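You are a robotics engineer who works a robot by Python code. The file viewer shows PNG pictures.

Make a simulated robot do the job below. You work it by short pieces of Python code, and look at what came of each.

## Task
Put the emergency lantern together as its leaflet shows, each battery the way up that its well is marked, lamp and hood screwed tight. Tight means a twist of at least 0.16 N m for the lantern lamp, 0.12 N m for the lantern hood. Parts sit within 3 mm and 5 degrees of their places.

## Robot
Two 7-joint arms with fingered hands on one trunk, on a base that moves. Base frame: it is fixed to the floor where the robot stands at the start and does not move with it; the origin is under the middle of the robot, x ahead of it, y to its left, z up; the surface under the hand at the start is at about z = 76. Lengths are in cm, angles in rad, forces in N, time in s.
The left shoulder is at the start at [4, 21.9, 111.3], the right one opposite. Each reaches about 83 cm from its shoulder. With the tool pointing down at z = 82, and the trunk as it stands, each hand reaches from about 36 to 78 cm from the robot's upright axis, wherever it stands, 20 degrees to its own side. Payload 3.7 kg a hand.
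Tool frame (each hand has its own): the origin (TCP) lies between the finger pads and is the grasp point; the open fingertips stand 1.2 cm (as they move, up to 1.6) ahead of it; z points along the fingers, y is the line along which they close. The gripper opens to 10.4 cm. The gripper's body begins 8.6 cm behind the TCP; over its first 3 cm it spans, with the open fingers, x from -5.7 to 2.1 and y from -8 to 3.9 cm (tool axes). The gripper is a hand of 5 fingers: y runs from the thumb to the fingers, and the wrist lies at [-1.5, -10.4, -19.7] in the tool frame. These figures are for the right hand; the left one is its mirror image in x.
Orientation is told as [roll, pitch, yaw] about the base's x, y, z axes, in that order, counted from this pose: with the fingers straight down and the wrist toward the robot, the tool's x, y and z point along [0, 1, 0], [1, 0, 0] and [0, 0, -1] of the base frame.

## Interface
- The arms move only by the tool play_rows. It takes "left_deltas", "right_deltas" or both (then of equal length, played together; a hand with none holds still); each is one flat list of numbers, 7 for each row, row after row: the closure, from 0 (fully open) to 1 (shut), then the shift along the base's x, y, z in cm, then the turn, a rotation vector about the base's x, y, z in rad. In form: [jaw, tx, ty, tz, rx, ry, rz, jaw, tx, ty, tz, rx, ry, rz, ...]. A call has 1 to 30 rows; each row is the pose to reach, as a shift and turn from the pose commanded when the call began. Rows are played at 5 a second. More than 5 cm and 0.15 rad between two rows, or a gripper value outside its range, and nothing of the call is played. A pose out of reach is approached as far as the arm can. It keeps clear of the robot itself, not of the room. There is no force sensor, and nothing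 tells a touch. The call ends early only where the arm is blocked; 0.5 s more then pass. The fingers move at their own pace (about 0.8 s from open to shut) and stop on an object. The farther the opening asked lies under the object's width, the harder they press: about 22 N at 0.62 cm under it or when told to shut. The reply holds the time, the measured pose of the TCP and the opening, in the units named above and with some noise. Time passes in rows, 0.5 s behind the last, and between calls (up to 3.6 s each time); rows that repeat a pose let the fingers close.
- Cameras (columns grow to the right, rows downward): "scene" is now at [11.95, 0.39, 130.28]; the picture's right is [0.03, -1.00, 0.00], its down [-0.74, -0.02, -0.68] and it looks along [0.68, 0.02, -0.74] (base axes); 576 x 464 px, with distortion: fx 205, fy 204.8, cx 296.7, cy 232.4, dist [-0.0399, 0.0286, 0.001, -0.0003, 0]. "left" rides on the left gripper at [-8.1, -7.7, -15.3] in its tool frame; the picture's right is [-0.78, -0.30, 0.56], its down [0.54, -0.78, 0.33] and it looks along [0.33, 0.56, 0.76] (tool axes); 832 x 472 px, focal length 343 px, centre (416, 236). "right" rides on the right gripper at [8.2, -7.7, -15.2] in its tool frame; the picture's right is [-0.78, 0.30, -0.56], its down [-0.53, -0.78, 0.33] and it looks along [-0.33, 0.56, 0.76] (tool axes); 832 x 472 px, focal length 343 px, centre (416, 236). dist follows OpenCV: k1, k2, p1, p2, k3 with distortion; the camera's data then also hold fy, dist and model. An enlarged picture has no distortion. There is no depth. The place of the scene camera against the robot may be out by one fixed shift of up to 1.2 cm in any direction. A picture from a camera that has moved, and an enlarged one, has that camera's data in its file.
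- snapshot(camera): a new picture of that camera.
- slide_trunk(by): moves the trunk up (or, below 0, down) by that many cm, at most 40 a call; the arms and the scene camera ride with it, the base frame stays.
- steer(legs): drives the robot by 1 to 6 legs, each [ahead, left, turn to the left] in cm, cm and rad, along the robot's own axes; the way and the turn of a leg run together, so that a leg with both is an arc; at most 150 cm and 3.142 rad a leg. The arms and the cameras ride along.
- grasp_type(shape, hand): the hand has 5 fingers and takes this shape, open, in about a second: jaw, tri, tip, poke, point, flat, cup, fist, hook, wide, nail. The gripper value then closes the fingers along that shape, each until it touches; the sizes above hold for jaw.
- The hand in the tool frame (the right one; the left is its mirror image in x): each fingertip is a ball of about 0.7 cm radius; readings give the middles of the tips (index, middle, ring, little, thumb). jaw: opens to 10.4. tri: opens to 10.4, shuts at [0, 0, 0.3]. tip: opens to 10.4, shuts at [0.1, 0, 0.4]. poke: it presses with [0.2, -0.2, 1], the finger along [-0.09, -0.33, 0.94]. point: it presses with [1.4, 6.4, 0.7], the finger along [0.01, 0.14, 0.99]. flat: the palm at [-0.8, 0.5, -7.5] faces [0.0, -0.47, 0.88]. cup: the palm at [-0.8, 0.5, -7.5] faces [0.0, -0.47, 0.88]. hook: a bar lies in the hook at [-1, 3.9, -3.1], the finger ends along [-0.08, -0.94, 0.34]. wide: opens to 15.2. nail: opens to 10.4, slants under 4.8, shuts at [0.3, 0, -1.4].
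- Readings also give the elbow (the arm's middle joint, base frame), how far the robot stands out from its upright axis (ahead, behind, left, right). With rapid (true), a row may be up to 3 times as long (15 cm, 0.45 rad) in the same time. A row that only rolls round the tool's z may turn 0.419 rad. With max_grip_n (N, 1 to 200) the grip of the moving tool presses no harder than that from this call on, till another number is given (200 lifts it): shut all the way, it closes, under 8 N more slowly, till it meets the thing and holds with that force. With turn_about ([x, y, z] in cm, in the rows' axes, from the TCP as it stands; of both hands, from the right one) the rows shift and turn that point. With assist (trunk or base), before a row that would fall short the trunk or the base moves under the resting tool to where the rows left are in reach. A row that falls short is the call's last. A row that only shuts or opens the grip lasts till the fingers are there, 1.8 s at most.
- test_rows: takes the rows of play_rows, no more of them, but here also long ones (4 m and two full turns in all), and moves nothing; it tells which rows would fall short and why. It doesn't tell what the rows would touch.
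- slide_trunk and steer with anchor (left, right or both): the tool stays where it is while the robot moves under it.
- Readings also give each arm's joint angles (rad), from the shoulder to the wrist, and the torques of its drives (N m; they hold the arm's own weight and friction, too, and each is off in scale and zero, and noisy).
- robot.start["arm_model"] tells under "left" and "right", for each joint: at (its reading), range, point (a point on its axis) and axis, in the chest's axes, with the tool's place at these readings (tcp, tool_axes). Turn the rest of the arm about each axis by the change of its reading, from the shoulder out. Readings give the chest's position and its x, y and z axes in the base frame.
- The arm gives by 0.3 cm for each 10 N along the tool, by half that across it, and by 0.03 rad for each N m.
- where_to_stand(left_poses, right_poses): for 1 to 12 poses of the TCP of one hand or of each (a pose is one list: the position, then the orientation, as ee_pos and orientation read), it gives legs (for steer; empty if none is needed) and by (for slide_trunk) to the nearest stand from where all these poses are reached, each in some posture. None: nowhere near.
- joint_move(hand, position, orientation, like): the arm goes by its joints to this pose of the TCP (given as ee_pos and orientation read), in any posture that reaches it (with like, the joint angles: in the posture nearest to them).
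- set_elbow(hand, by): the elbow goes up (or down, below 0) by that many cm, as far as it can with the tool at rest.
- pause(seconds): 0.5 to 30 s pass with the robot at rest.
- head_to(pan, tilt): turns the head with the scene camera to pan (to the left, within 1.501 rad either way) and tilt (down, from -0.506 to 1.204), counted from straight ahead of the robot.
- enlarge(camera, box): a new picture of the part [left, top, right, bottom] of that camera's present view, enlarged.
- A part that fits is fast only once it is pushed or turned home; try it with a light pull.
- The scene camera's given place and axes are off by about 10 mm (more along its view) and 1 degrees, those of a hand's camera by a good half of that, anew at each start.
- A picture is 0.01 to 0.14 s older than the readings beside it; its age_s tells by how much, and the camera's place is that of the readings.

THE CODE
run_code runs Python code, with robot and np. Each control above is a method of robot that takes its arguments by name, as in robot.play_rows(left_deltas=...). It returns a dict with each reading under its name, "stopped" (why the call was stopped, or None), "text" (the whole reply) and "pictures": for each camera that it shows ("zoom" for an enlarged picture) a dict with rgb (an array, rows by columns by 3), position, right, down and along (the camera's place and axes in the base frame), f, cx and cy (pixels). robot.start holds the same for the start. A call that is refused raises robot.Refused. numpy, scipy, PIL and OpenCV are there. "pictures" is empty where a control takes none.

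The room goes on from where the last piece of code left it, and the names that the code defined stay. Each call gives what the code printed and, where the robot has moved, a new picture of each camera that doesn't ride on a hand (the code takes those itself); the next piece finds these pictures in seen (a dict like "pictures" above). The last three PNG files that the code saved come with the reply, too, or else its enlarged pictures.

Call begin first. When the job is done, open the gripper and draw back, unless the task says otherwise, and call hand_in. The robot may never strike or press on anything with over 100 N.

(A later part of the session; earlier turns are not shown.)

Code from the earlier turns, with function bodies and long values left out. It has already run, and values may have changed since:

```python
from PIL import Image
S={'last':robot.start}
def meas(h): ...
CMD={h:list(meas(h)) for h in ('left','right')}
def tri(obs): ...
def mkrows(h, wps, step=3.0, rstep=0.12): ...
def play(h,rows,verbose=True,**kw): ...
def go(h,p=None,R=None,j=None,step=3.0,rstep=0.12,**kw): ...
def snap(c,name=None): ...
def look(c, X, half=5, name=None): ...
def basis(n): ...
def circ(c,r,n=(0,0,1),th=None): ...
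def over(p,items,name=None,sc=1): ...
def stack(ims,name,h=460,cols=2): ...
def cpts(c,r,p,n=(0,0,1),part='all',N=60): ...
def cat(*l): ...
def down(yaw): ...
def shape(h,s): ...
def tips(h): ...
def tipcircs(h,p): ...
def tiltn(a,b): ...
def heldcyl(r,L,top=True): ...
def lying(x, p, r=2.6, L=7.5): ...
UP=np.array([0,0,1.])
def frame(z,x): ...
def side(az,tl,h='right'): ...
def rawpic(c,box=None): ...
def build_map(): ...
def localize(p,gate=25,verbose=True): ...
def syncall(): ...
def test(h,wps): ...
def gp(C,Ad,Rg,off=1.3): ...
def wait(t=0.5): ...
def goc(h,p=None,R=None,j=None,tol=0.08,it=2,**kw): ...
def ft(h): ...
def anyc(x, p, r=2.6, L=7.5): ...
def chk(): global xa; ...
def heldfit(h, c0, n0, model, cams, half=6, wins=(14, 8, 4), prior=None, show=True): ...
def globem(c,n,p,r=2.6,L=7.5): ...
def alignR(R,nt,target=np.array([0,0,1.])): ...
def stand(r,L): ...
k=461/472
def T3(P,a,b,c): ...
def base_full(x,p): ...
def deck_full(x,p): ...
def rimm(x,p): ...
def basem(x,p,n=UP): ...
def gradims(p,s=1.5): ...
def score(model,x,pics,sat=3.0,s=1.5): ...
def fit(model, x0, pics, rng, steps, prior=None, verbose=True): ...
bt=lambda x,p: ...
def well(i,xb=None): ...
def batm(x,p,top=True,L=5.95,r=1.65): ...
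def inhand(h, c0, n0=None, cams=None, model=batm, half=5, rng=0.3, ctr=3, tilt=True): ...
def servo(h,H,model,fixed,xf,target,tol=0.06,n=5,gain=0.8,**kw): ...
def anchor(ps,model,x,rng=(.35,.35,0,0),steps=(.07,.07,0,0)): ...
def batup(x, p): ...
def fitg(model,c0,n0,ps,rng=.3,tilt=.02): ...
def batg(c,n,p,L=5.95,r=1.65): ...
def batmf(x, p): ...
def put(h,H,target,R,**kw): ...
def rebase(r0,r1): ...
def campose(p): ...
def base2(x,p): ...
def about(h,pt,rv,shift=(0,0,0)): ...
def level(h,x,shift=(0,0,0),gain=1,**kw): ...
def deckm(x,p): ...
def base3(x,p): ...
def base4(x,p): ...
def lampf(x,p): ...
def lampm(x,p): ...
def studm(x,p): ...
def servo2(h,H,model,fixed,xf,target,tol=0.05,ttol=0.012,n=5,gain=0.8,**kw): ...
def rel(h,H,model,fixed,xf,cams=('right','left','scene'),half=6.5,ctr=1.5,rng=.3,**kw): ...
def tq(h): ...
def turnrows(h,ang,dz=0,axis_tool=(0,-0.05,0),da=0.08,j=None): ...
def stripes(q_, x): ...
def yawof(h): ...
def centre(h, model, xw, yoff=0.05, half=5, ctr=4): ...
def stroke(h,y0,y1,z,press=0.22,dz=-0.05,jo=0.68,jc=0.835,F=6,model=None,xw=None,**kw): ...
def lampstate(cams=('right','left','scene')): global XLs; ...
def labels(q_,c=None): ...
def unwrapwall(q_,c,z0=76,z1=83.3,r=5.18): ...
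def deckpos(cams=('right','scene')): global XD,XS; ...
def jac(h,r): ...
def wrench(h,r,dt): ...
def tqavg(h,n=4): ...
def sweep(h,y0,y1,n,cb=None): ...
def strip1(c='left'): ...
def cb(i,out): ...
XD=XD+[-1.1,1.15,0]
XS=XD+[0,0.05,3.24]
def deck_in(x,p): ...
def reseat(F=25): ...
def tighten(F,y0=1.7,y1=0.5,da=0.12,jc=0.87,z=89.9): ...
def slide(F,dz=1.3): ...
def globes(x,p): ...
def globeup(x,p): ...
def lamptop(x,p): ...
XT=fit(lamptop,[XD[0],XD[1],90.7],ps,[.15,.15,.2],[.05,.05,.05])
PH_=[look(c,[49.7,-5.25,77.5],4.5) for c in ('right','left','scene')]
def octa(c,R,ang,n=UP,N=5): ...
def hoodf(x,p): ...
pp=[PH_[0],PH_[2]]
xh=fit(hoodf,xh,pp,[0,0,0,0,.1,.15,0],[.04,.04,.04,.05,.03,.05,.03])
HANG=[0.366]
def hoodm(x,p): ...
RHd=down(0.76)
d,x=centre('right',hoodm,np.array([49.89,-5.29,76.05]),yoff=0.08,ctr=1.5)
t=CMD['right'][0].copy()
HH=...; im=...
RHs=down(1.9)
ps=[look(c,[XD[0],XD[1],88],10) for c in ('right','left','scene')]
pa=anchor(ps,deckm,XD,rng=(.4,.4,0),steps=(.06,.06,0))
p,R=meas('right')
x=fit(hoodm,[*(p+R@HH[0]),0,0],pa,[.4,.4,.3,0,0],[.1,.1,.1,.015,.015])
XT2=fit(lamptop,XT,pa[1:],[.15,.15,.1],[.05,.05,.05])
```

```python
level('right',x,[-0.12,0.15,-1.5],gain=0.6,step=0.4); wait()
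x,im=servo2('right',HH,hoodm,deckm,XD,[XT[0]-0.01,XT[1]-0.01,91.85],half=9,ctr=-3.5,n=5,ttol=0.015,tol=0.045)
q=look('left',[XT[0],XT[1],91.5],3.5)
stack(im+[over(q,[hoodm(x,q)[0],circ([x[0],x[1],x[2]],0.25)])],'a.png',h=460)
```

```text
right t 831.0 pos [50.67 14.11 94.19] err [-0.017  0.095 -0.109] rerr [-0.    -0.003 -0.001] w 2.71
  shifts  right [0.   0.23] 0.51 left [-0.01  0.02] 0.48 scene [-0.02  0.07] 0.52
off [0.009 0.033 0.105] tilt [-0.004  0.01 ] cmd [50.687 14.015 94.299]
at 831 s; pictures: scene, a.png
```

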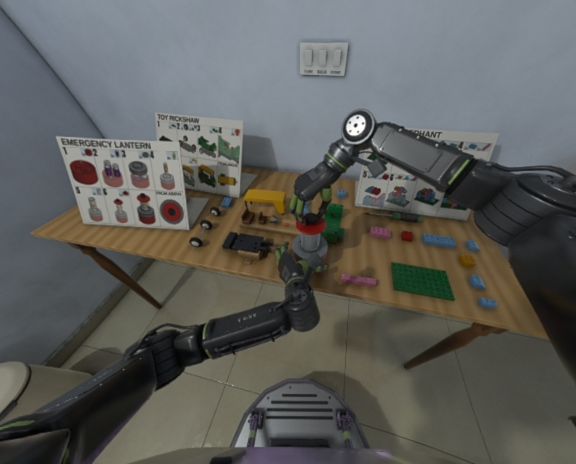

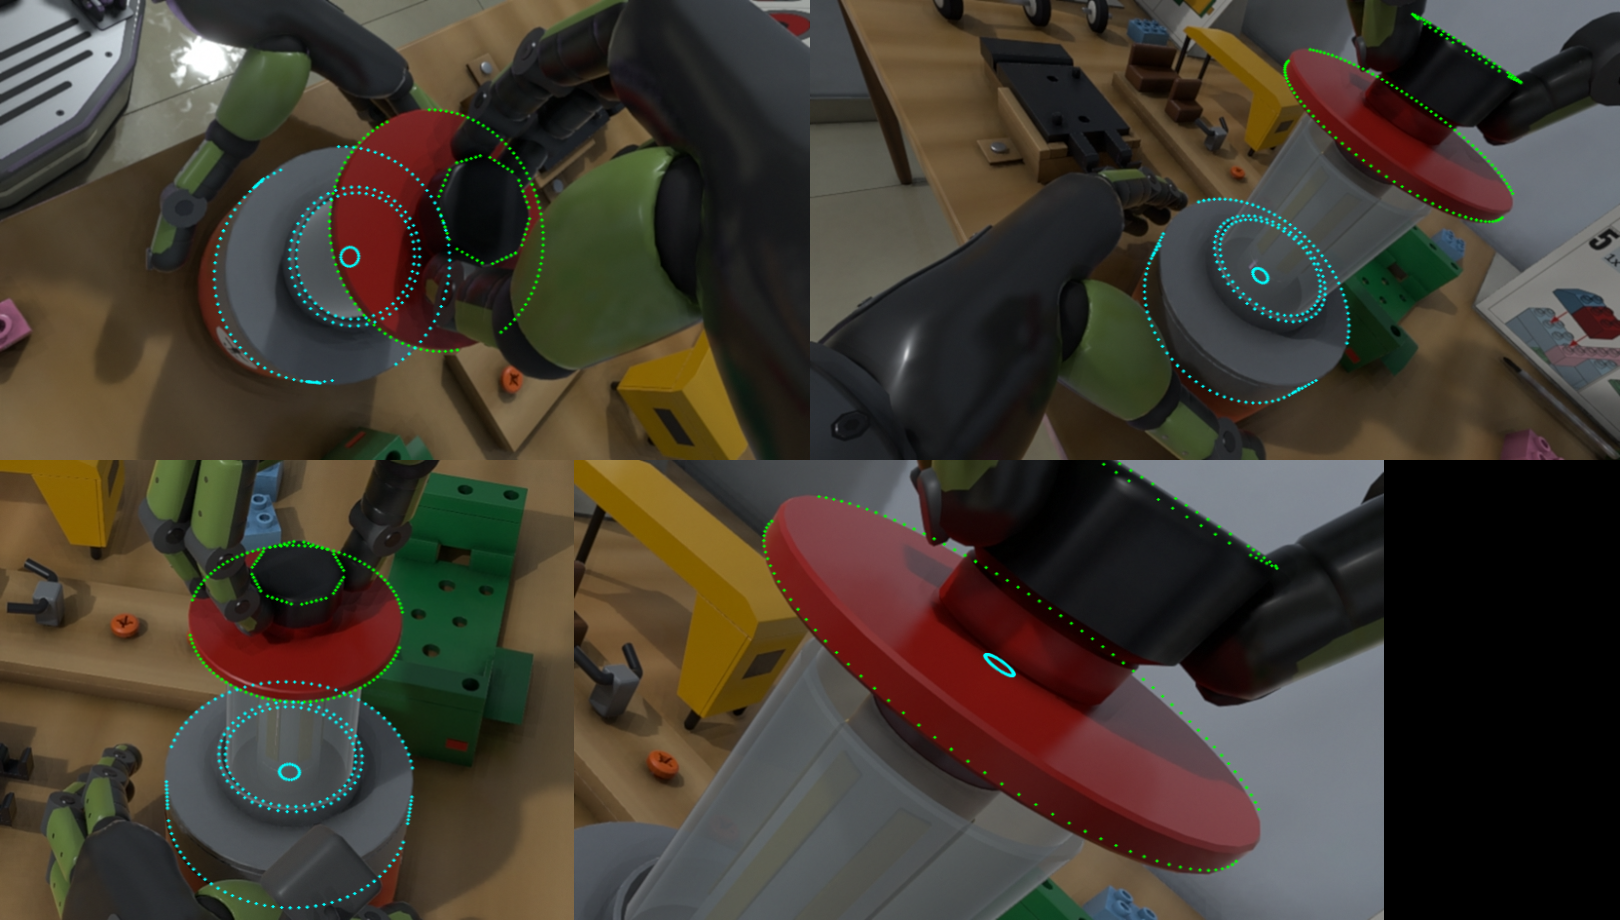

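```python
def hoodrel():
    global XH
    x,ps,im=rel('right',HH,hoodm,deckm,XD,half=9,ctr=-3.5); XH=x
    print('hood xy',x[:2]-XT[:2],'above globe top',round(x[2]-90.70,3),'tilt',x[3:],'cmd z',round(CMD['right'][0][2],2),'tq',S['last']['right_joint torques']); return ps,im
for dz in (0.5,0.25,0.2):
    go('right',CMD['right'][0]+[0,-0.01,-dz],step=0.1,verbose=False); wait(); ps,im=hoodrel()
stack(im+[look('left',[XT[0],XT[1],91.2],3.5)['rgb']],'a.png',h=460)
```

```text
shifts  right [0.   0.12] 0.48 left [-0.01  0.03] 0.49 scene [-0.02  0.06] 0.55
hood xy [-0.004 -0.011] above globe top 0.763 tilt [0.012 0.008] cmd z 93.8 tq [17.18, -0.64, 6.18, 0.49, 0.78, 0.37, -0.02]
  shifts  right [0.05 0.14] 0.49 left [-0.02  0.03] 0.48 scene [-0.02  0.06] 0.55
hood xy [-0.008  0.017] above globe top 0.588 tilt [-0.016  0.007] cmd z 93.55 tq [17.03, -1.56, 5.83, 0.52, 0.79, 0.6, -0.13]
  shifts  right [-0.15  0.06] 0.48 left [-0.02  0.02] 0.50 scene [-0.02  0.06] 0.55
hood xy [-0.043  0.011] above globe top 0.603 tilt [-0.017  0.006] cmd z 93.35 tq [15.29, -0.45, 4.4, 0.5, 0.25, 0.31, -0.07]
at 836 s; pictures: scene, a.png
```

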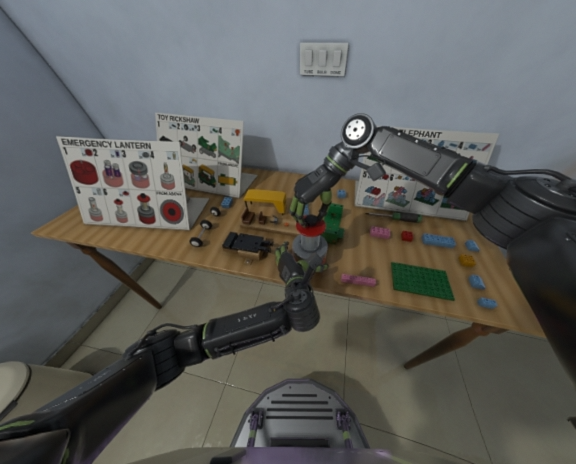

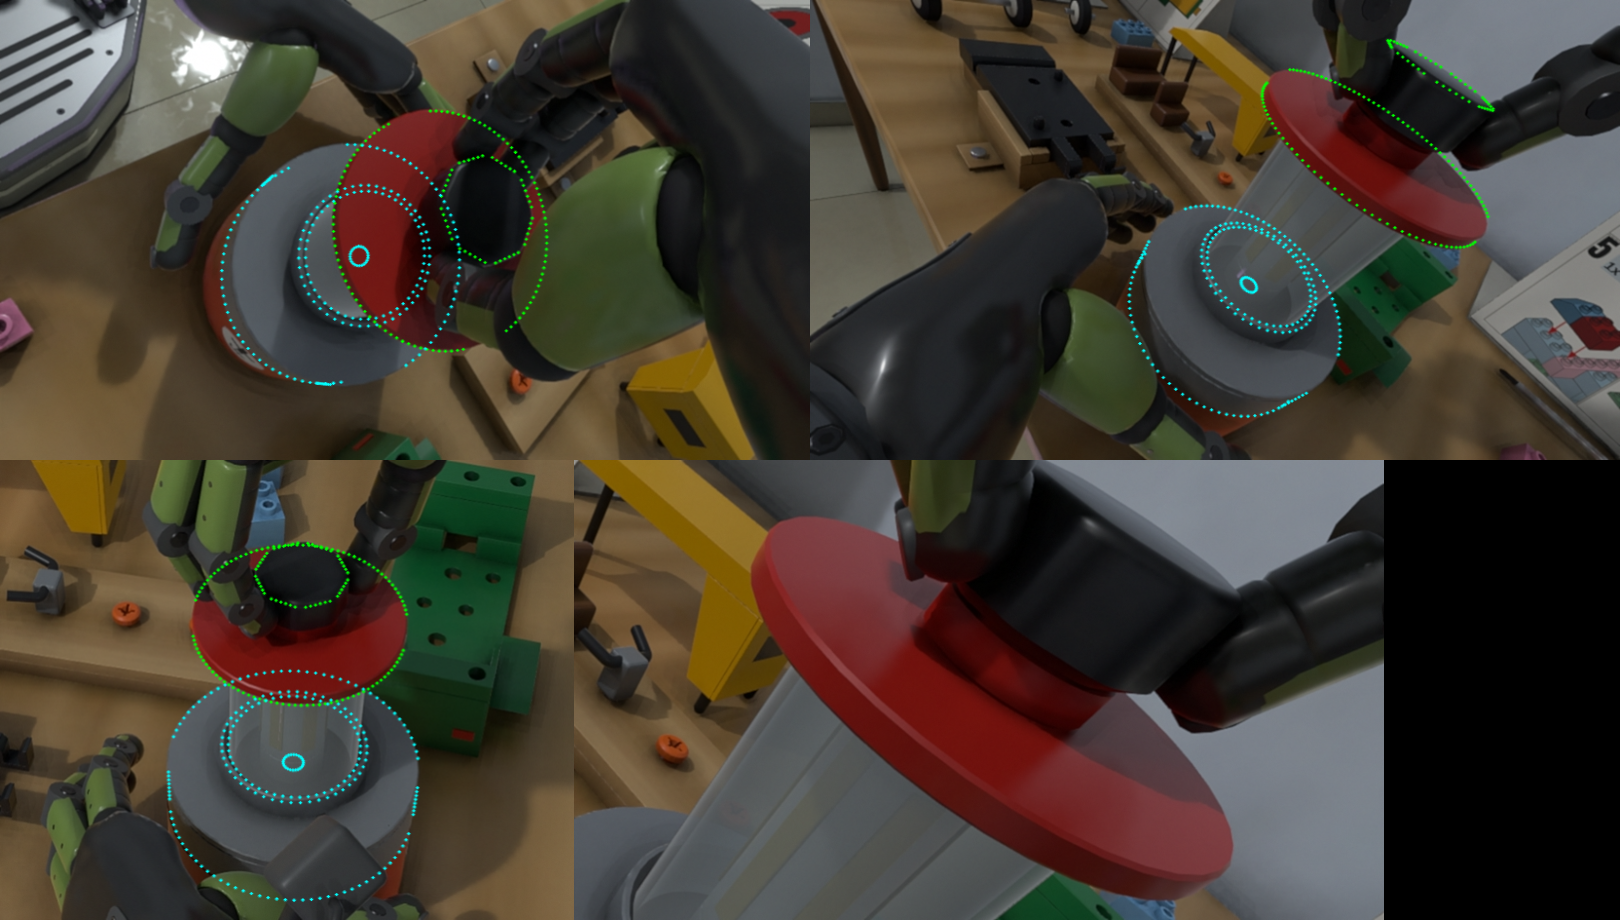

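```python
print(test('right',[(CMD['right'][0],down(1.0),.76),(CMD['right'][0],down(-0.06),.76),(CMD['right'][0],down(1.1),.76),(CMD['right'][0],down(2.4),.76)]))
def hoodfit(cams=('right','left','scene'),rng_a=0.3):
    global XH
    ps=anchor([look(c,[XD[0],XD[1],87.5],9) for c in cams],deckm,XD,rng=(.45,.45,0),steps=(.06,.06,0))
    def m(x,p): HANG[0]=x[5]; return hoodm(x[:5],p)
    x=fit(m,[*XH[:3],0,0,HANG[0]],ps,[.1,.1,.15,0,0,rng_a],[.1,.1,.07,.012,.012,.08],verbose=False); HANG[0]=x[5]; XH=x[:5]
    print('HOOD above globe',round(x[2]-90.70,3),'xy',x[:2]-XT[:2],'tilt',x[3:5],'ang',round(np.degrees(x[5]),1)); return ps
play('right',turnrows('right',-1.96,-0.05,axis_tool=(0,0.1,0))); wait(); HANG[0]-=1.96; tq('right')
ps=hoodfit()
go('right',CMD['right'][0]+[0,0,0.2],verbose=False); go('right',j=0.6,verbose=False); wait(); ps=hoodfit()
stack([over(q_,[hoodm(XH,q_)[0]]) for q_ in ps],'a.png',h=380,cols=3)
```

```text
every row is in reach
right t 841.5 pos [50.66 14.14 93.39] err [0.105 0.054 0.091] rerr [ 0.002 -0.004 -0.001] w 2.73
   torques [13.25, -1.75, 5.02, 0.49, 0.09, 0.1, -0.04]
  shifts  right [0.15 0.04] 0.51 left [0.09 0.06] 0.49 scene [0.04 0.08] 0.54
HOOD above globe 0.513 xy [-0.064  0.024] tilt [-0.003  0.002] ang -23.0
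  shifts  right [-0.13 -0.05] 0.52 left [0.1  0.06] 0.48 scene [0.05 0.09] 0.54
HOOD above globe 0.519 xy [-0.06  -0.012] tilt [ 0.002 -0.003] ang -25.2
at 845 s; pictures: scene, a.png
```

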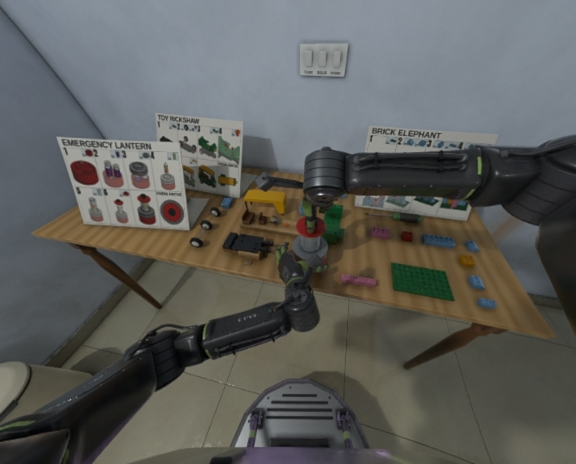

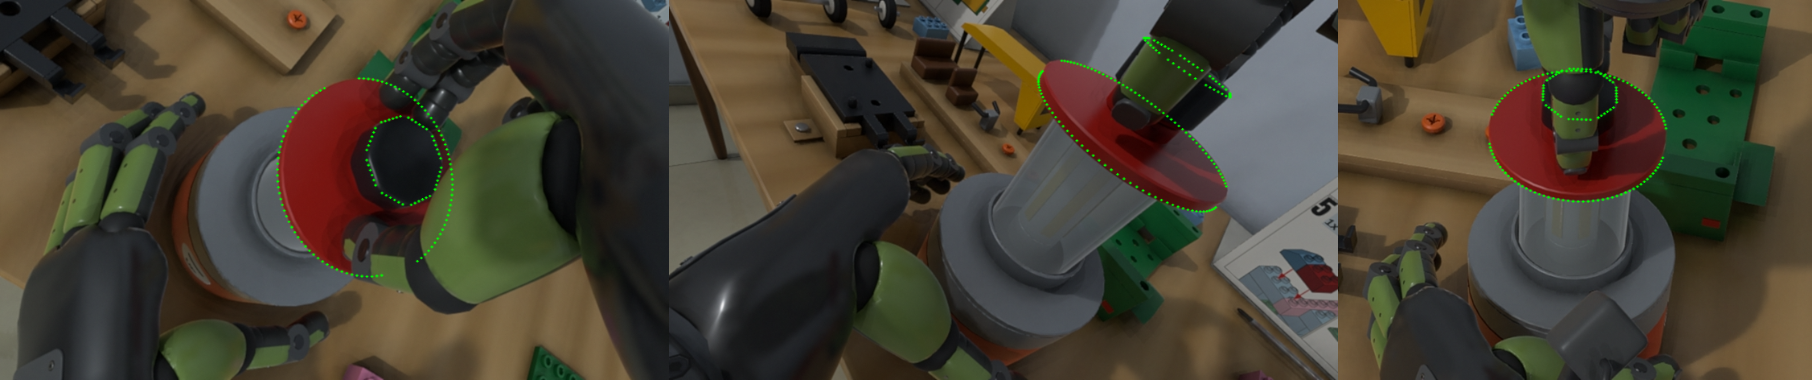

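```python
def hstroke(y0t=2.25,ang=2.2,press=0.2,F=6,jc=0.76,jo=0.58,dz=-0.06,da=0.1,fin=True):
    h='right'
    fl=HANG[0]+np.pi/8; y0=fl+np.round((y0t-fl)/(np.pi/4))*np.pi/4
    p=CMD[h][0].copy(); p[2]=XH[2]+2.33
    play(h,mkrows(h,[(p,down(yawof(h)),jo)]),verbose=False)
    play(h,turnrows(h,y0-yawof(h),axis_tool=(0,0,0),da=0.15),verbose=False); wait()
    d,x=centre(h,hoodm,XH,yoff=0.0,ctr=1.5); go(h,CMD[h][0]+d,verbose=False)
    go(h,j=jc,max_grip_n=F,verbose=False); wait(0.6)
    go(h,CMD[h][0]+[0,0,-press],verbose=False)
    ang=min(ang,y0+0.05)
    r=play(h,turnrows(h,-ang,dz,axis_tool=(0,0,0),da=da),verbose=False); HANG[0]-=ang
    print('y0 %.2f turn %.0f deg'%(y0,np.degrees(ang)),'corr',d,'w',r['right_gripper_width'],'tq',r['right_joint torques'],'expect ang',round(np.degrees(HANG[0]),1),r['stopped'])
    go(h,CMD[h][0]+[0,0,press*0.8],verbose=False); go(h,j=jo,verbose=False); wait()
UW=[]
for i in range(3):
    hstroke(); ps=hoodfit(rng_a=0.39); UW.append(unwrapwall(ps[0],XD)[60:,200:650])
Image.fromarray(np.vstack(UW)).save('a.png')
stack([over(q_,[hoodm(XH,q_)[0]]) for q_ in ps],'b.png',h=380,cols=3); snap('scene','c.png');
```

```text
y0 2.31 turn 126 deg corr [ 0.127 -0.346  0.   ] w 2.91 tq [14.43, 1.1, 5.45, -0.72, -0.62, -0.48, -0.11] expect ang -151.2 None
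  shifts  right [ 0.06 -0.13] 0.48 left [0.02 0.1 ] 0.49 scene [0.01 0.13] 0.55
HOOD above globe 0.426 xy [ 0.049 -0.057] tilt [-0.006  0.003] ang -151.9
y0 2.45 turn 126 deg corr [0.011 0.    0.   ] w 2.81 tq [12.59, 0.23, 4.51, 0.04, 0.01, -0.25, -0.19] expect ang -278.0 None
  shifts  right [0.02 0.09] 0.51 left [-0.05  0.17] 0.52 scene [-0.09  0.22] 0.55
HOOD above globe 0.452 xy [-0.058  0.002] tilt [-0.    -0.009] ang -274.7
y0 1.88 turn 111 deg corr [ 0.108 -0.024  0.   ] w 2.81 tq [14.03, -0.31, 4.64, -0.51, -0.56, -0.25, -0.03] expect ang -385.4 None
  shifts  right [0.02 0.02] 0.50 left [-0.06  0.21] 0.51 scene [-0.09  0.21] 0.55
HOOD above globe 0.355 xy [ 0.092 -0.038] tilt [-0.007 -0.003] ang -387.5
at 889 s; pictures: scene, a.png, b.png, c.png
```

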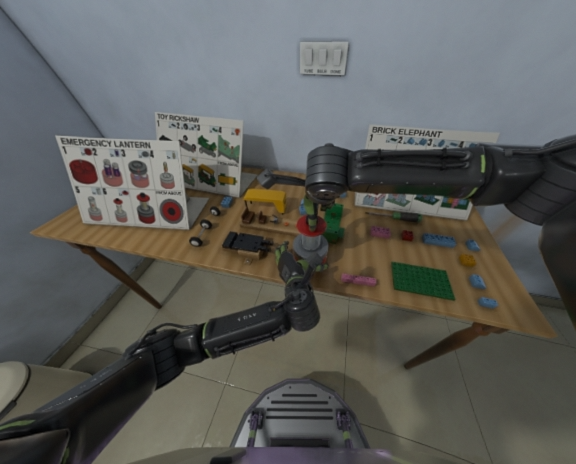

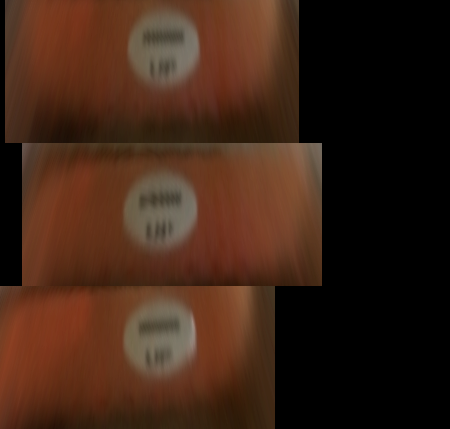

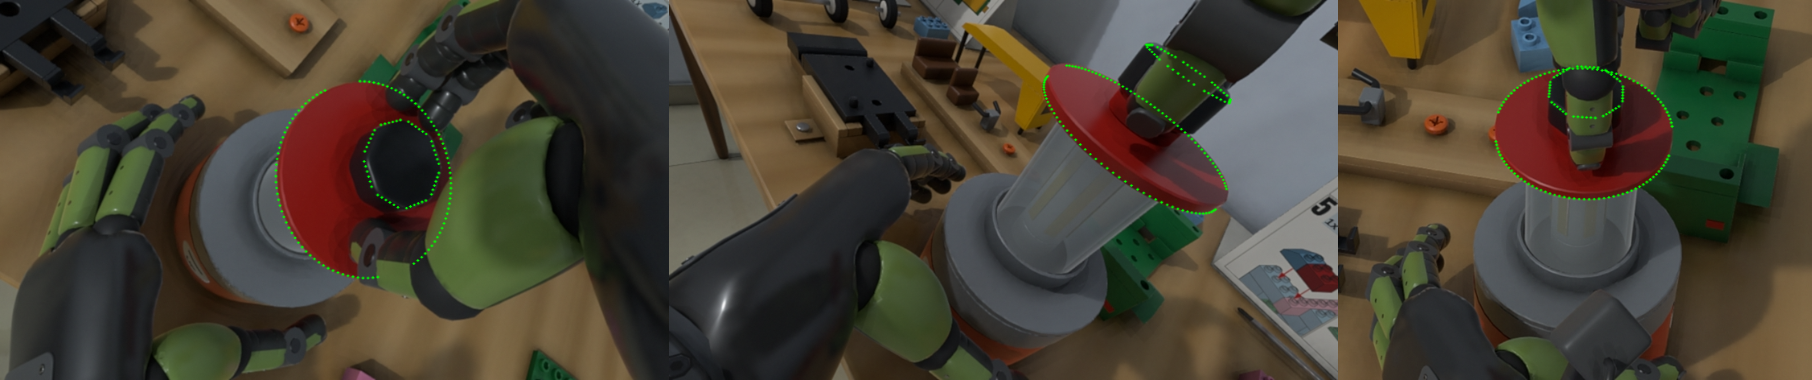

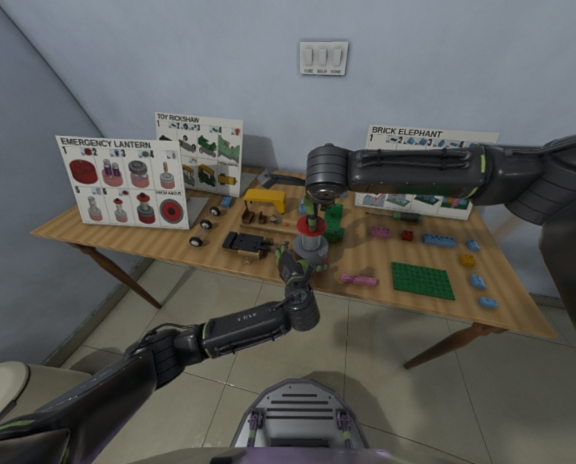

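```python
UW=[]
for i in range(3):
    hstroke(); ps=hoodfit(rng_a=0.39); UW.append(unwrapwall(ps[0],XD)[60:,200:650])
Image.fromarray(np.vstack(UW)).save('a.png')
stack([over(q_,[hoodm(XH,q_)[0]]) for q_ in ps],'b.png',h=380,cols=3); snap('scene','c.png');
```

```text
y0 2.27 turn 126 deg corr [ 0.013 -0.022  0.   ] w 2.72 tq [13.44, -1.21, 4.99, 0.14, 0.09, -0.14, -0.12] expect ang -513.6 None
  shifts  right [-0.14  0.31] 0.52 left [-0.14  0.33] 0.51 scene [-0.17  0.38] 0.54
HOOD above globe 0.362 xy [-0.057 -0.01 ] tilt [-0.001  0.002] ang -512.1
y0 2.45 turn 126 deg corr [ 0.016 -0.159  0.   ] w 2.68 tq [13.79, -0.84, 4.92, -0.93, -0.48, -0.13, 0.0] expect ang -638.2 None
  shifts  right [-0.11  0.27] 0.50 left [-0.13  0.35] 0.51 scene [-0.17  0.39] 0.53
HOOD above globe 0.298 xy [ 0.02  -0.017] tilt [-0.004  0.005] ang -627.3
y0 2.01 turn 118 deg corr [-0.009 -0.091  0.   ] w 2.85 tq [13.52, 0.38, 4.83, -1.14, -0.3, -0.76, -0.11] expect ang -745.4 None
  shifts  right [-0.24  0.32] 0.49 left [-0.22  0.4 ] 0.52 scene [-0.27  0.41] 0.54
HOOD above globe 0.286 xy [ 0.013 -0.035] tilt [-0.002 -0.001] ang -747.8
at 932 s; pictures: scene, a.png, b.png, c.png
```

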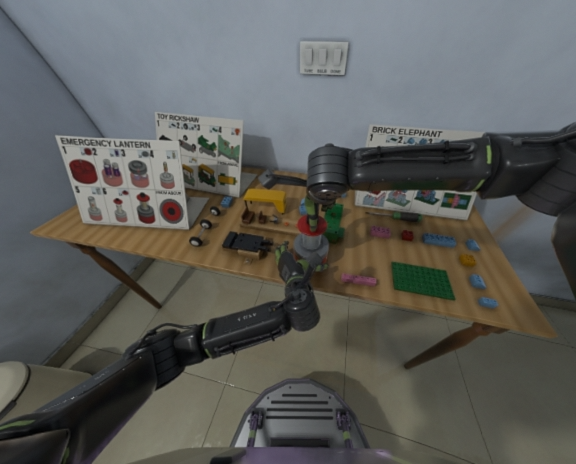

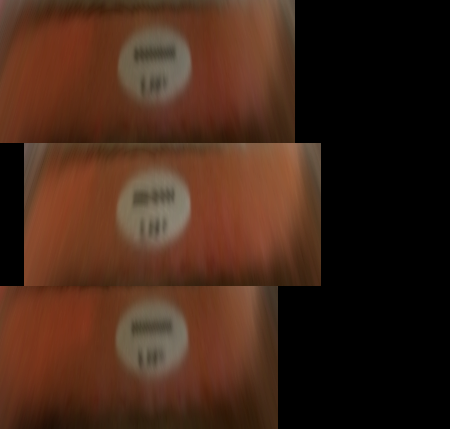

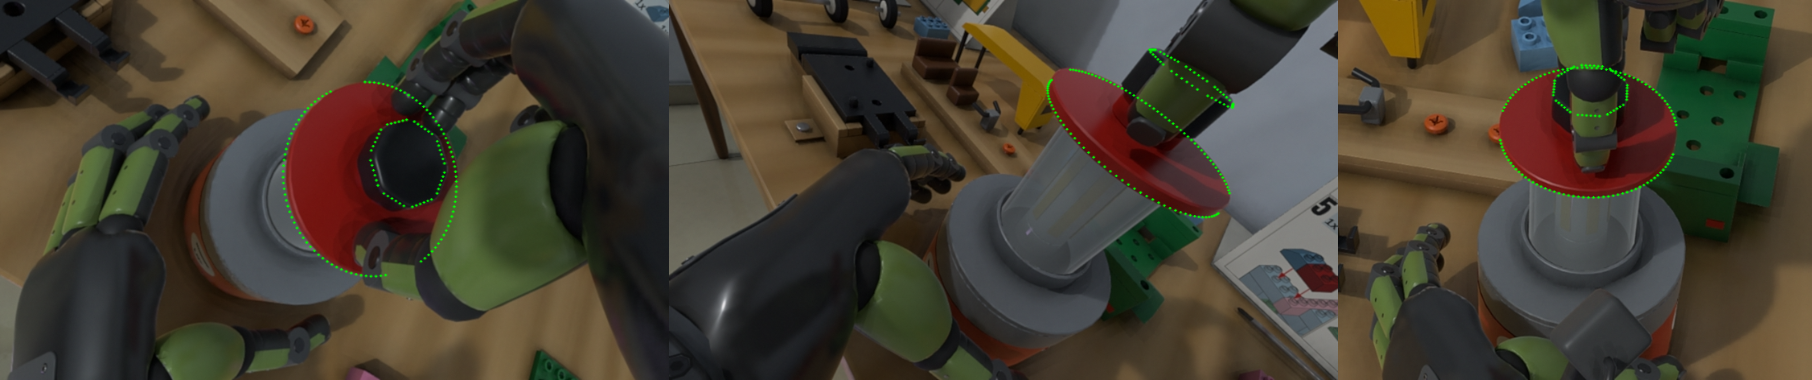

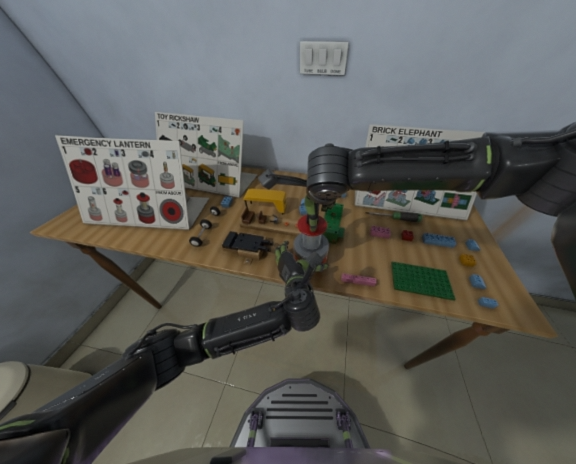

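```python
def update():
    global XT,XH
    x0=XD.copy(); ps=deckpos(('right','left','scene')); d=(XD-x0)*[1,1,0]; XT=XT+d; XH=XH.copy(); XH[:3]+=d; return ps
go('right',j=0.45); go('right',CMD['right'][0]+[0,0,3],step=1); go('right',R=down(1.0)); wait()
update(); reseat()
go('left',CMD['left'][0]+[-0.8,0.8,0],step=0.25); wait()
XD=XD+[-0.4,0.4,0]; XS=XS+[-0.4,0.4,0]; XT=XT+[-0.4,0.4,0]; XH[:2]+=[-0.4,0.4]
update(); ps=hoodfit(rng_a=0.39)
stack([over(q_,[hoodm(XH,q_)[0],deckm(XD,q_)[0]]) for q_ in ps],'b.png',h=380,cols=3)
```

```text
right t 932.8 pos [50.8  13.57 93.19] err [-0.021  0.126 -0.038] rerr [0.    0.003 0.002] w 5.57
right t 933.8 pos [50.86 13.57 96.38] err [0.039 0.126 0.152] rerr [0.    0.003 0.002] w 5.57
right t 936.0 pos [50.73 13.41 96.2 ] err [-0.091 -0.034 -0.028] rerr [-0.002  0.001 -0.001] w 5.57
deck [50.904 13.58  80.952 -0.008  0.   ] ahead of left TCP 1.98 side -0.6
left 10.22 [ 5.5   5.26  5.15  5.16 -6.  ]
left t 944.0 pos [50.67 14.25 79.95] err [ 0.147 -0.176  0.05 ] rerr [-0.004 -0.001  0.003] w 10.21
deck [50.617 13.901 80.997 -0.008 -0.01 ] ahead of left TCP 0.2 side -0.33
  shifts  right [-0.06  0.09] 0.38 left [-0.1   0.03] 0.42 scene [-0.02  0.05] 0.43
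HOOD above globe 0.38 xy [-0.131  0.047] tilt [-0.003  0.002] ang -745.9
at 944 s; pictures: scene, b.png
```

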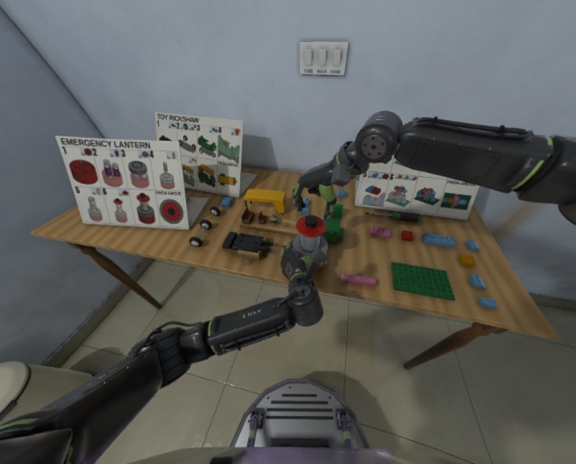

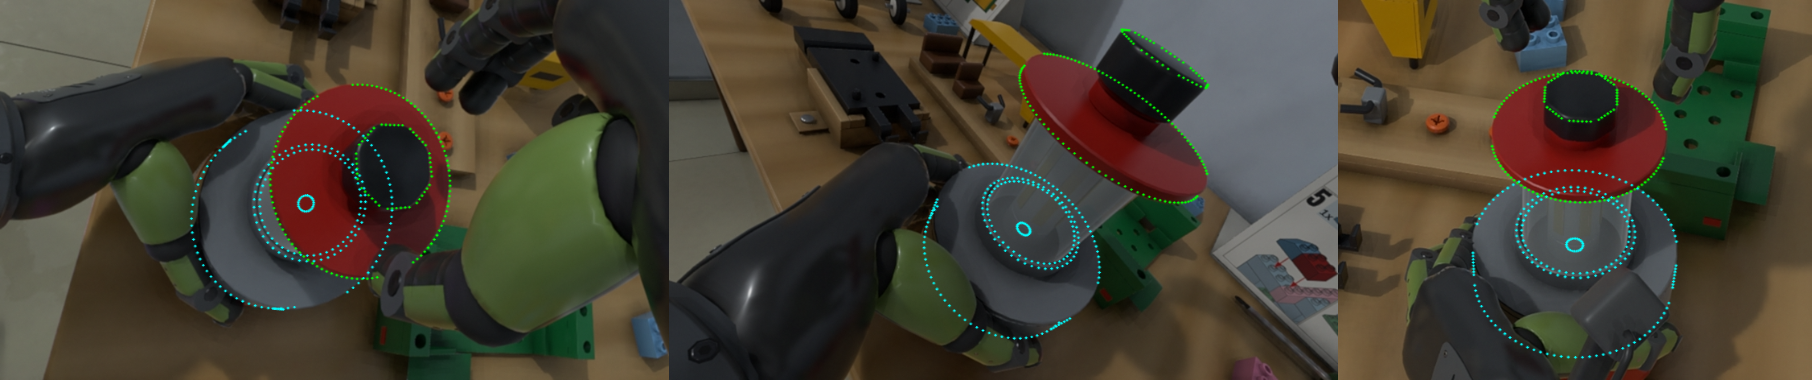

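```python
go('left',CMD['left'][0]+[0,0,-0.15],verbose=False)
d,x=centre('right',hoodm,XH,yoff=0,ctr=1.5); go('right',CMD['right'][0]+d,verbose=False); go('right',[*CMD['right'][0][:2],93.35],step=1,verbose=False)
XH[2]=90.98
UW=[]
for i in range(2):
    hstroke(F=8,press=0.12,dz=-0.04); update(); ps=hoodfit(rng_a=0.39); print('Lw',S['last']['left_gripper_width']); UW.append(unwrapwall(ps[0],XD)[60:,200:650])
Image.fromarray(np.vstack(UW)).save('a.png')
stack([over(q_,[hoodm(XH,q_)[0]]) for q_ in ps],'b.png',h=380,cols=3); snap('scene','c.png');
```

```text
y0 2.30 turn 126 deg corr [ 0.18  -0.114  0.   ] w 2.63 tq [14.04, -0.11, 4.58, -1.62, -0.81, -0.45, -0.1] expect ang -871.9 None
deck [50.544 13.989 80.849  0.004  0.005] ahead of left TCP 0.26 side -0.42
  shifts  right [-0.01 -0.14] 0.41 left [0.02 0.04] 0.41 scene [-0.06  0.09] 0.45
HOOD above globe 0.273 xy [-0.026 -0.007] tilt [-0.002  0.001] ang -876.9
Lw 10.34
y0 2.37 turn 126 deg corr [-0.159  0.13   0.   ] w 2.56 tq [13.72, -0.94, 4.9, -0.5, -0.22, -0.24, -0.07] expect ang -1002.9 None
deck [50.567 13.898 80.787  0.005 -0.002] ahead of left TCP 0.34 side -0.43
  shifts  right [-0.   -0.05] 0.43 left [-0.03  0.07] 0.40 scene [-0.02  0.09] 0.45
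HOOD above globe 0.251 xy [-0.089  0.065] tilt [-0.005 -0.005] ang -991.1
Lw 10.31
at 978 s; pictures: scene, a.png, b.png, c.png
```

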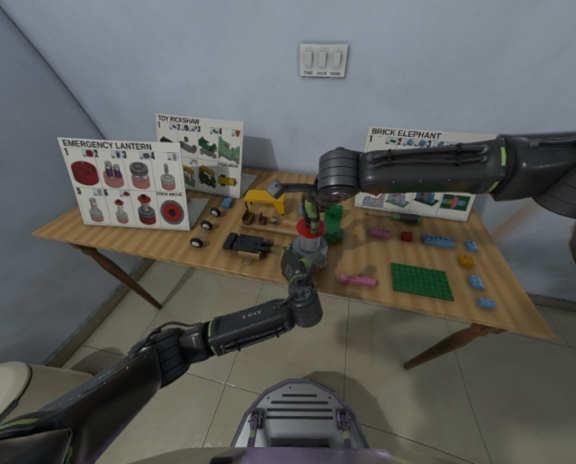

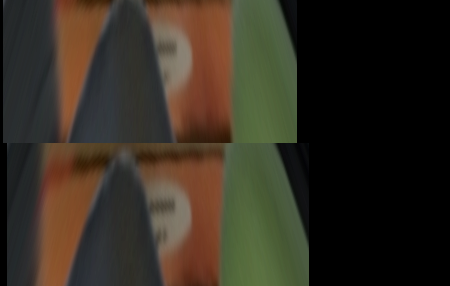

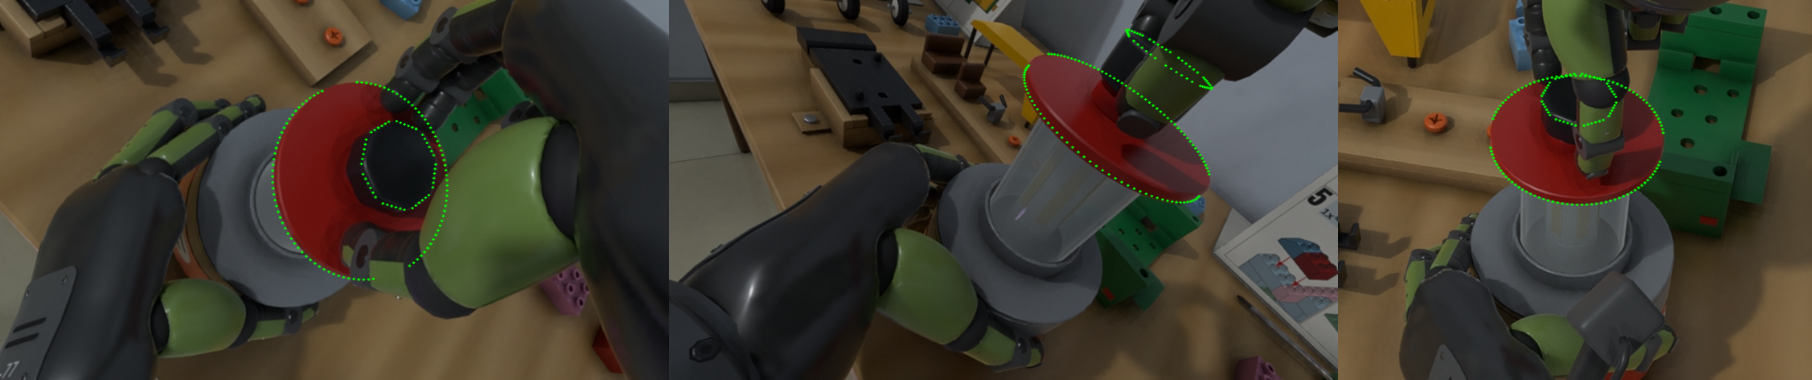

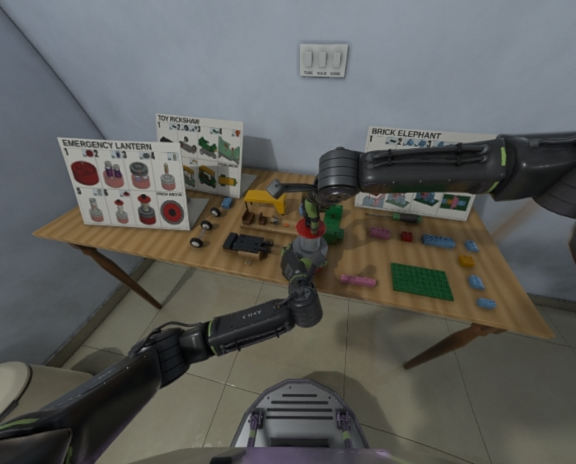

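```python
def knobang(rng=0.39):
    ps=[look(c,XH[:3]+[0,0,2],4.5) for c in ('right','scene')]; out=[]
    for q_ in ps:
        m=lambda x,p: octa([x[0],x[1],XH[2]+2.58],1.72,x[2],N=8)
        x=fit(m,[XH[0],XH[1],HANG[0]],[q_],[.35,.35,rng],[.07,.07,.05],verbose=False); out.append((x[2],score(m,x,[q_])))
    return out,ps
def hsteps(F,y0t=1.75,n=5,da=0.26,jc=0.8):
    h='right'; fl=HANG[0]+np.pi/8; y0=fl+np.round((y0t-fl)/(np.pi/4))*np.pi/4
    p=CMD[h][0].copy(); p[2]=XH[2]+2.28
    play(h,mkrows(h,[(p,down(yawof(h)),0.58)]),verbose=False); play(h,turnrows(h,y0-yawof(h),axis_tool=(0,0,0),da=0.15),verbose=False); wait()
    d,x=centre(h,hoodm,XH,yoff=0.0,ctr=1.5); go(h,CMD[h][0]+d,verbose=False)
    o,ps=knobang(); print('open',[(round(np.degrees(a),1),round(s_,2)) for a,s_ in o]); ims=[ps[1]['rgb']]
    go(h,j=jc,max_grip_n=F,verbose=False); wait(0.6)
    for i in range(n):
        r=play(h,turnrows(h,-da,-0.02,axis_tool=(0,0,0),da=0.09),verbose=False)
        o,ps=knobang(); a=max(o,key=lambda t:t[1])[0]; print(i,'hand',round(np.degrees(yawof(h)-y0)),'knob',[(round(np.degrees(a_),1),round(s_,2)) for a_,s_ in o],'w',r['right_gripper_width'],'tq',r['right_joint torques']); HANG[0]=a; ims.append(ps[1]['rgb'])
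    go(h,j=0.58,verbose=False); wait(); o,ps=knobang(); print('open',[(round(np.degrees(a),1),round(s_,2)) for a,s_ in o]); ims.append(ps[1]['rgb'])
    return ims
ims=hsteps(10); stack([i[100:330,140:440] for i in ims],'a.png',h=300,cols=4)
```

```text
open [(np.float64(-998.0), np.float64(0.91)), (np.float64(-1001.2), np.float64(0.77))]
0 hand -15 knob [(np.float64(-1010.8), np.float64(0.9)), (np.float64(-1013.2), np.float64(0.81))] w 2.76 tq [17.1, -0.76, 6.48, -0.1, 0.35, 0.87, -0.04]
1 hand -30 knob [(np.float64(-1028.1), np.float64(0.94)), (np.float64(-1027.6), np.float64(0.87))] w 2.86 tq [16.56, 0.74, 6.23, -0.4, 0.19, 0.71, -0.03]
2 hand -45 knob [(np.float64(-1042.9), np.float64(0.92)), (np.float64(-1044.8), np.float64(0.88))] w 2.84 tq [15.47, -0.92, 6.2, -0.95, -0.05, 0.98, -0.12]
3 hand -60 knob [(np.float64(-1053.9), np.float64(0.86)), (np.float64(-1055.4), np.float64(0.83))] w 2.76 tq [15.89, -0.67, 6.63, -1.53, -0.78, 0.9, -0.04]
4 hand -74 knob [(np.float64(-1073.0), np.float64(0.83)), (np.float64(-1071.2), np.float64(0.65))] w 2.76 tq [15.34, 0.35, 5.09, -1.84, -1.14, 0.23, -0.09]
open [(np.float64(-1066.3), np.float64(0.94)), (np.float64(-1071.6), np.float64(0.89))]
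at 991 s; pictures: scene, a.png
```

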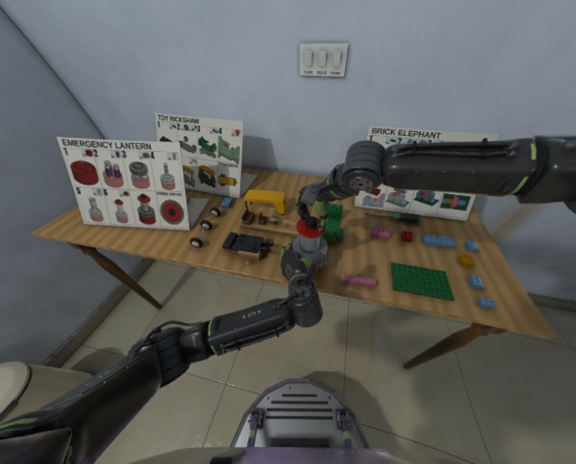

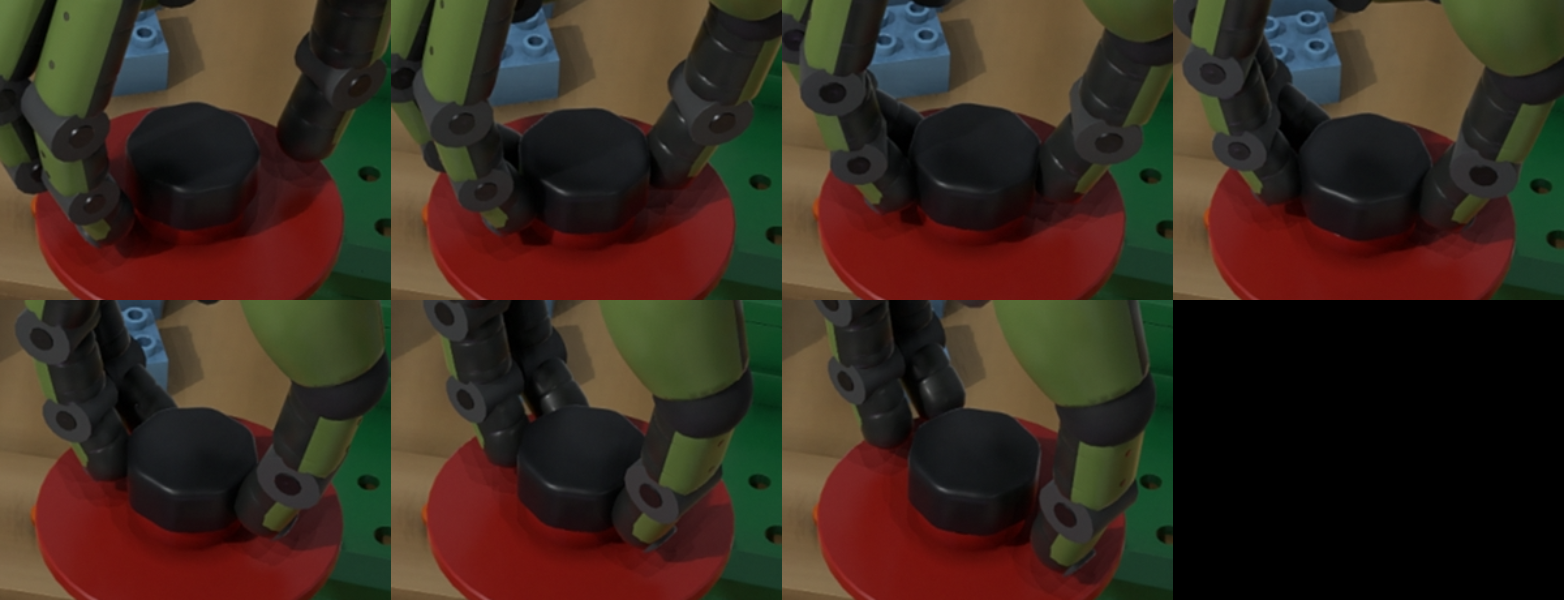

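```python
def hsteps(F,y0t=2.2,n=8,da=0.26,jc=0.8):
    h='right'; fl=HANG[0]+np.pi/8; y0=fl+np.round((y0t-fl)/(np.pi/4))*np.pi/4; n=min(n,int((y0+0.05)/da))
    p=CMD[h][0].copy(); p[2]=XH[2]+2.28
    play(h,mkrows(h,[(p,down(yawof(h)),0.58)]),verbose=False); play(h,turnrows(h,y0-yawof(h),axis_tool=(0,0,0),da=0.15),verbose=False); wait()
    d,x=centre(h,hoodm,XH,yoff=0.0,ctr=1.5); go(h,CMD[h][0]+d,verbose=False)
    f=lambda o:[(float(round(np.degrees(a),1)),float(round(s_,2))) for a,s_ in o]
    o,ps=knobang(); print('open',f(o)); ims=[ps[1]['rgb']]; HANG[0]=max(o,key=lambda t:t[1])[0]
    go(h,j=jc,max_grip_n=F,verbose=False); wait(0.6); stuck=0
    for i in range(n):
        r=play(h,turnrows(h,-da,-0.01,axis_tool=(0,0,0),da=0.09),verbose=False)
        HANG[0]-=da/2; o,ps=knobang(); a=max(o,key=lambda t:t[1])[0]; mv=HANG[0]+da/2-a
        print(i,'hand',round(np.degrees(yawof(h)-y0)),'knob',f(o),'w',r['right_gripper_width'],'tq',r['right_joint torques']); HANG[0]=a; ims.append(ps[1]['rgb'])
        stuck=stuck+1 if mv<da*0.3 else 0
        if stuck>=3: break
    go(h,j=0.58,verbose=False); wait(); o,ps=knobang(); print('open',f(o)); ims.append(ps[1]['rgb'])
    return ims
HANG[0]=np.radians(-1069)
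ims=hsteps(10); update(); ps=hoodfit(rng_a=0.1); print('Lw',S['last']['left_gripper_width'])
Image.fromarray(unwrapwall(ps[0],XD)).save('a.png'); stack([over(q_,[hoodm(XH,q_)[0]]) for q_ in ps],'b.png',h=380,cols=3); snap('scene','c.png');
```

```text
open [(-1069.4, 0.88), (-1066.8, 0.63)]
0 hand -15 knob [(-1082.4, 0.79), (-1093.0, 0.77)] w 2.85 tq [17.16, 0.58, 5.66, 0.06, 0.42, 0.34, -0.02]
1 hand -30 knob [(-1098.2, 0.88), (-1104.5, 0.78)] w 2.85 tq [17.2, 0.47, 6.79, -0.33, 0.24, 0.7, -0.14]
2 hand -45 knob [(-1117.6, 0.92), (-1106.8, 0.88)] w 2.88 tq [15.94, 0.09, 6.49, -0.76, -0.17, 1.17, -0.13]
3 hand -60 knob [(-1132.6, 0.91), (-1134.9, 0.87)] w 2.9 tq [15.75, -0.52, 6.89, -1.65, -0.18, 1.02, -0.14]
4 hand -74 knob [(-1147.8, 0.85), (-1143.6, 0.78)] w 2.9 tq [15.01, -0.29, 6.33, -2.67, -0.68, 0.55, -0.11]
5 hand -89 knob [(-1157.5, 0.8), (-1165.3, 0.56)] w 2.9 tq [15.47, -0.12, 5.67, -2.01, -0.95, 0.07, -0.11]
6 hand -104 knob [(-1172.1, 0.77), (-1182.8, 0.44)] w 2.9 tq [14.54, 0.32, 6.19, -2.6, -1.29, -0.15, -0.02]
7 hand -119 knob [(-1189.1, 0.8), (-1192.6, 0.52)] w 2.87 tq [15.7, 0.49, 5.57, -2.89, -1.43, -0.44, -0.02]
open [(-1187.0, 0.94), (-1192.9, 0.48)]
deck [50.613 13.874 80.843  0.004  0.003] ahead of left TCP 0.31 side -0.35
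  shifts  right [ 0.04 -0.11] 0.43 left [ 0.03 -0.02] 0.40 scene [-0.08  0.04] 0.43
HOOD above globe 0.192 xy [ 0.004 -0.008] tilt [-0.005  0.004] ang -1188.3
Lw 10.39
at 1006 s; pictures: scene, a.png, b.png, c.png
```

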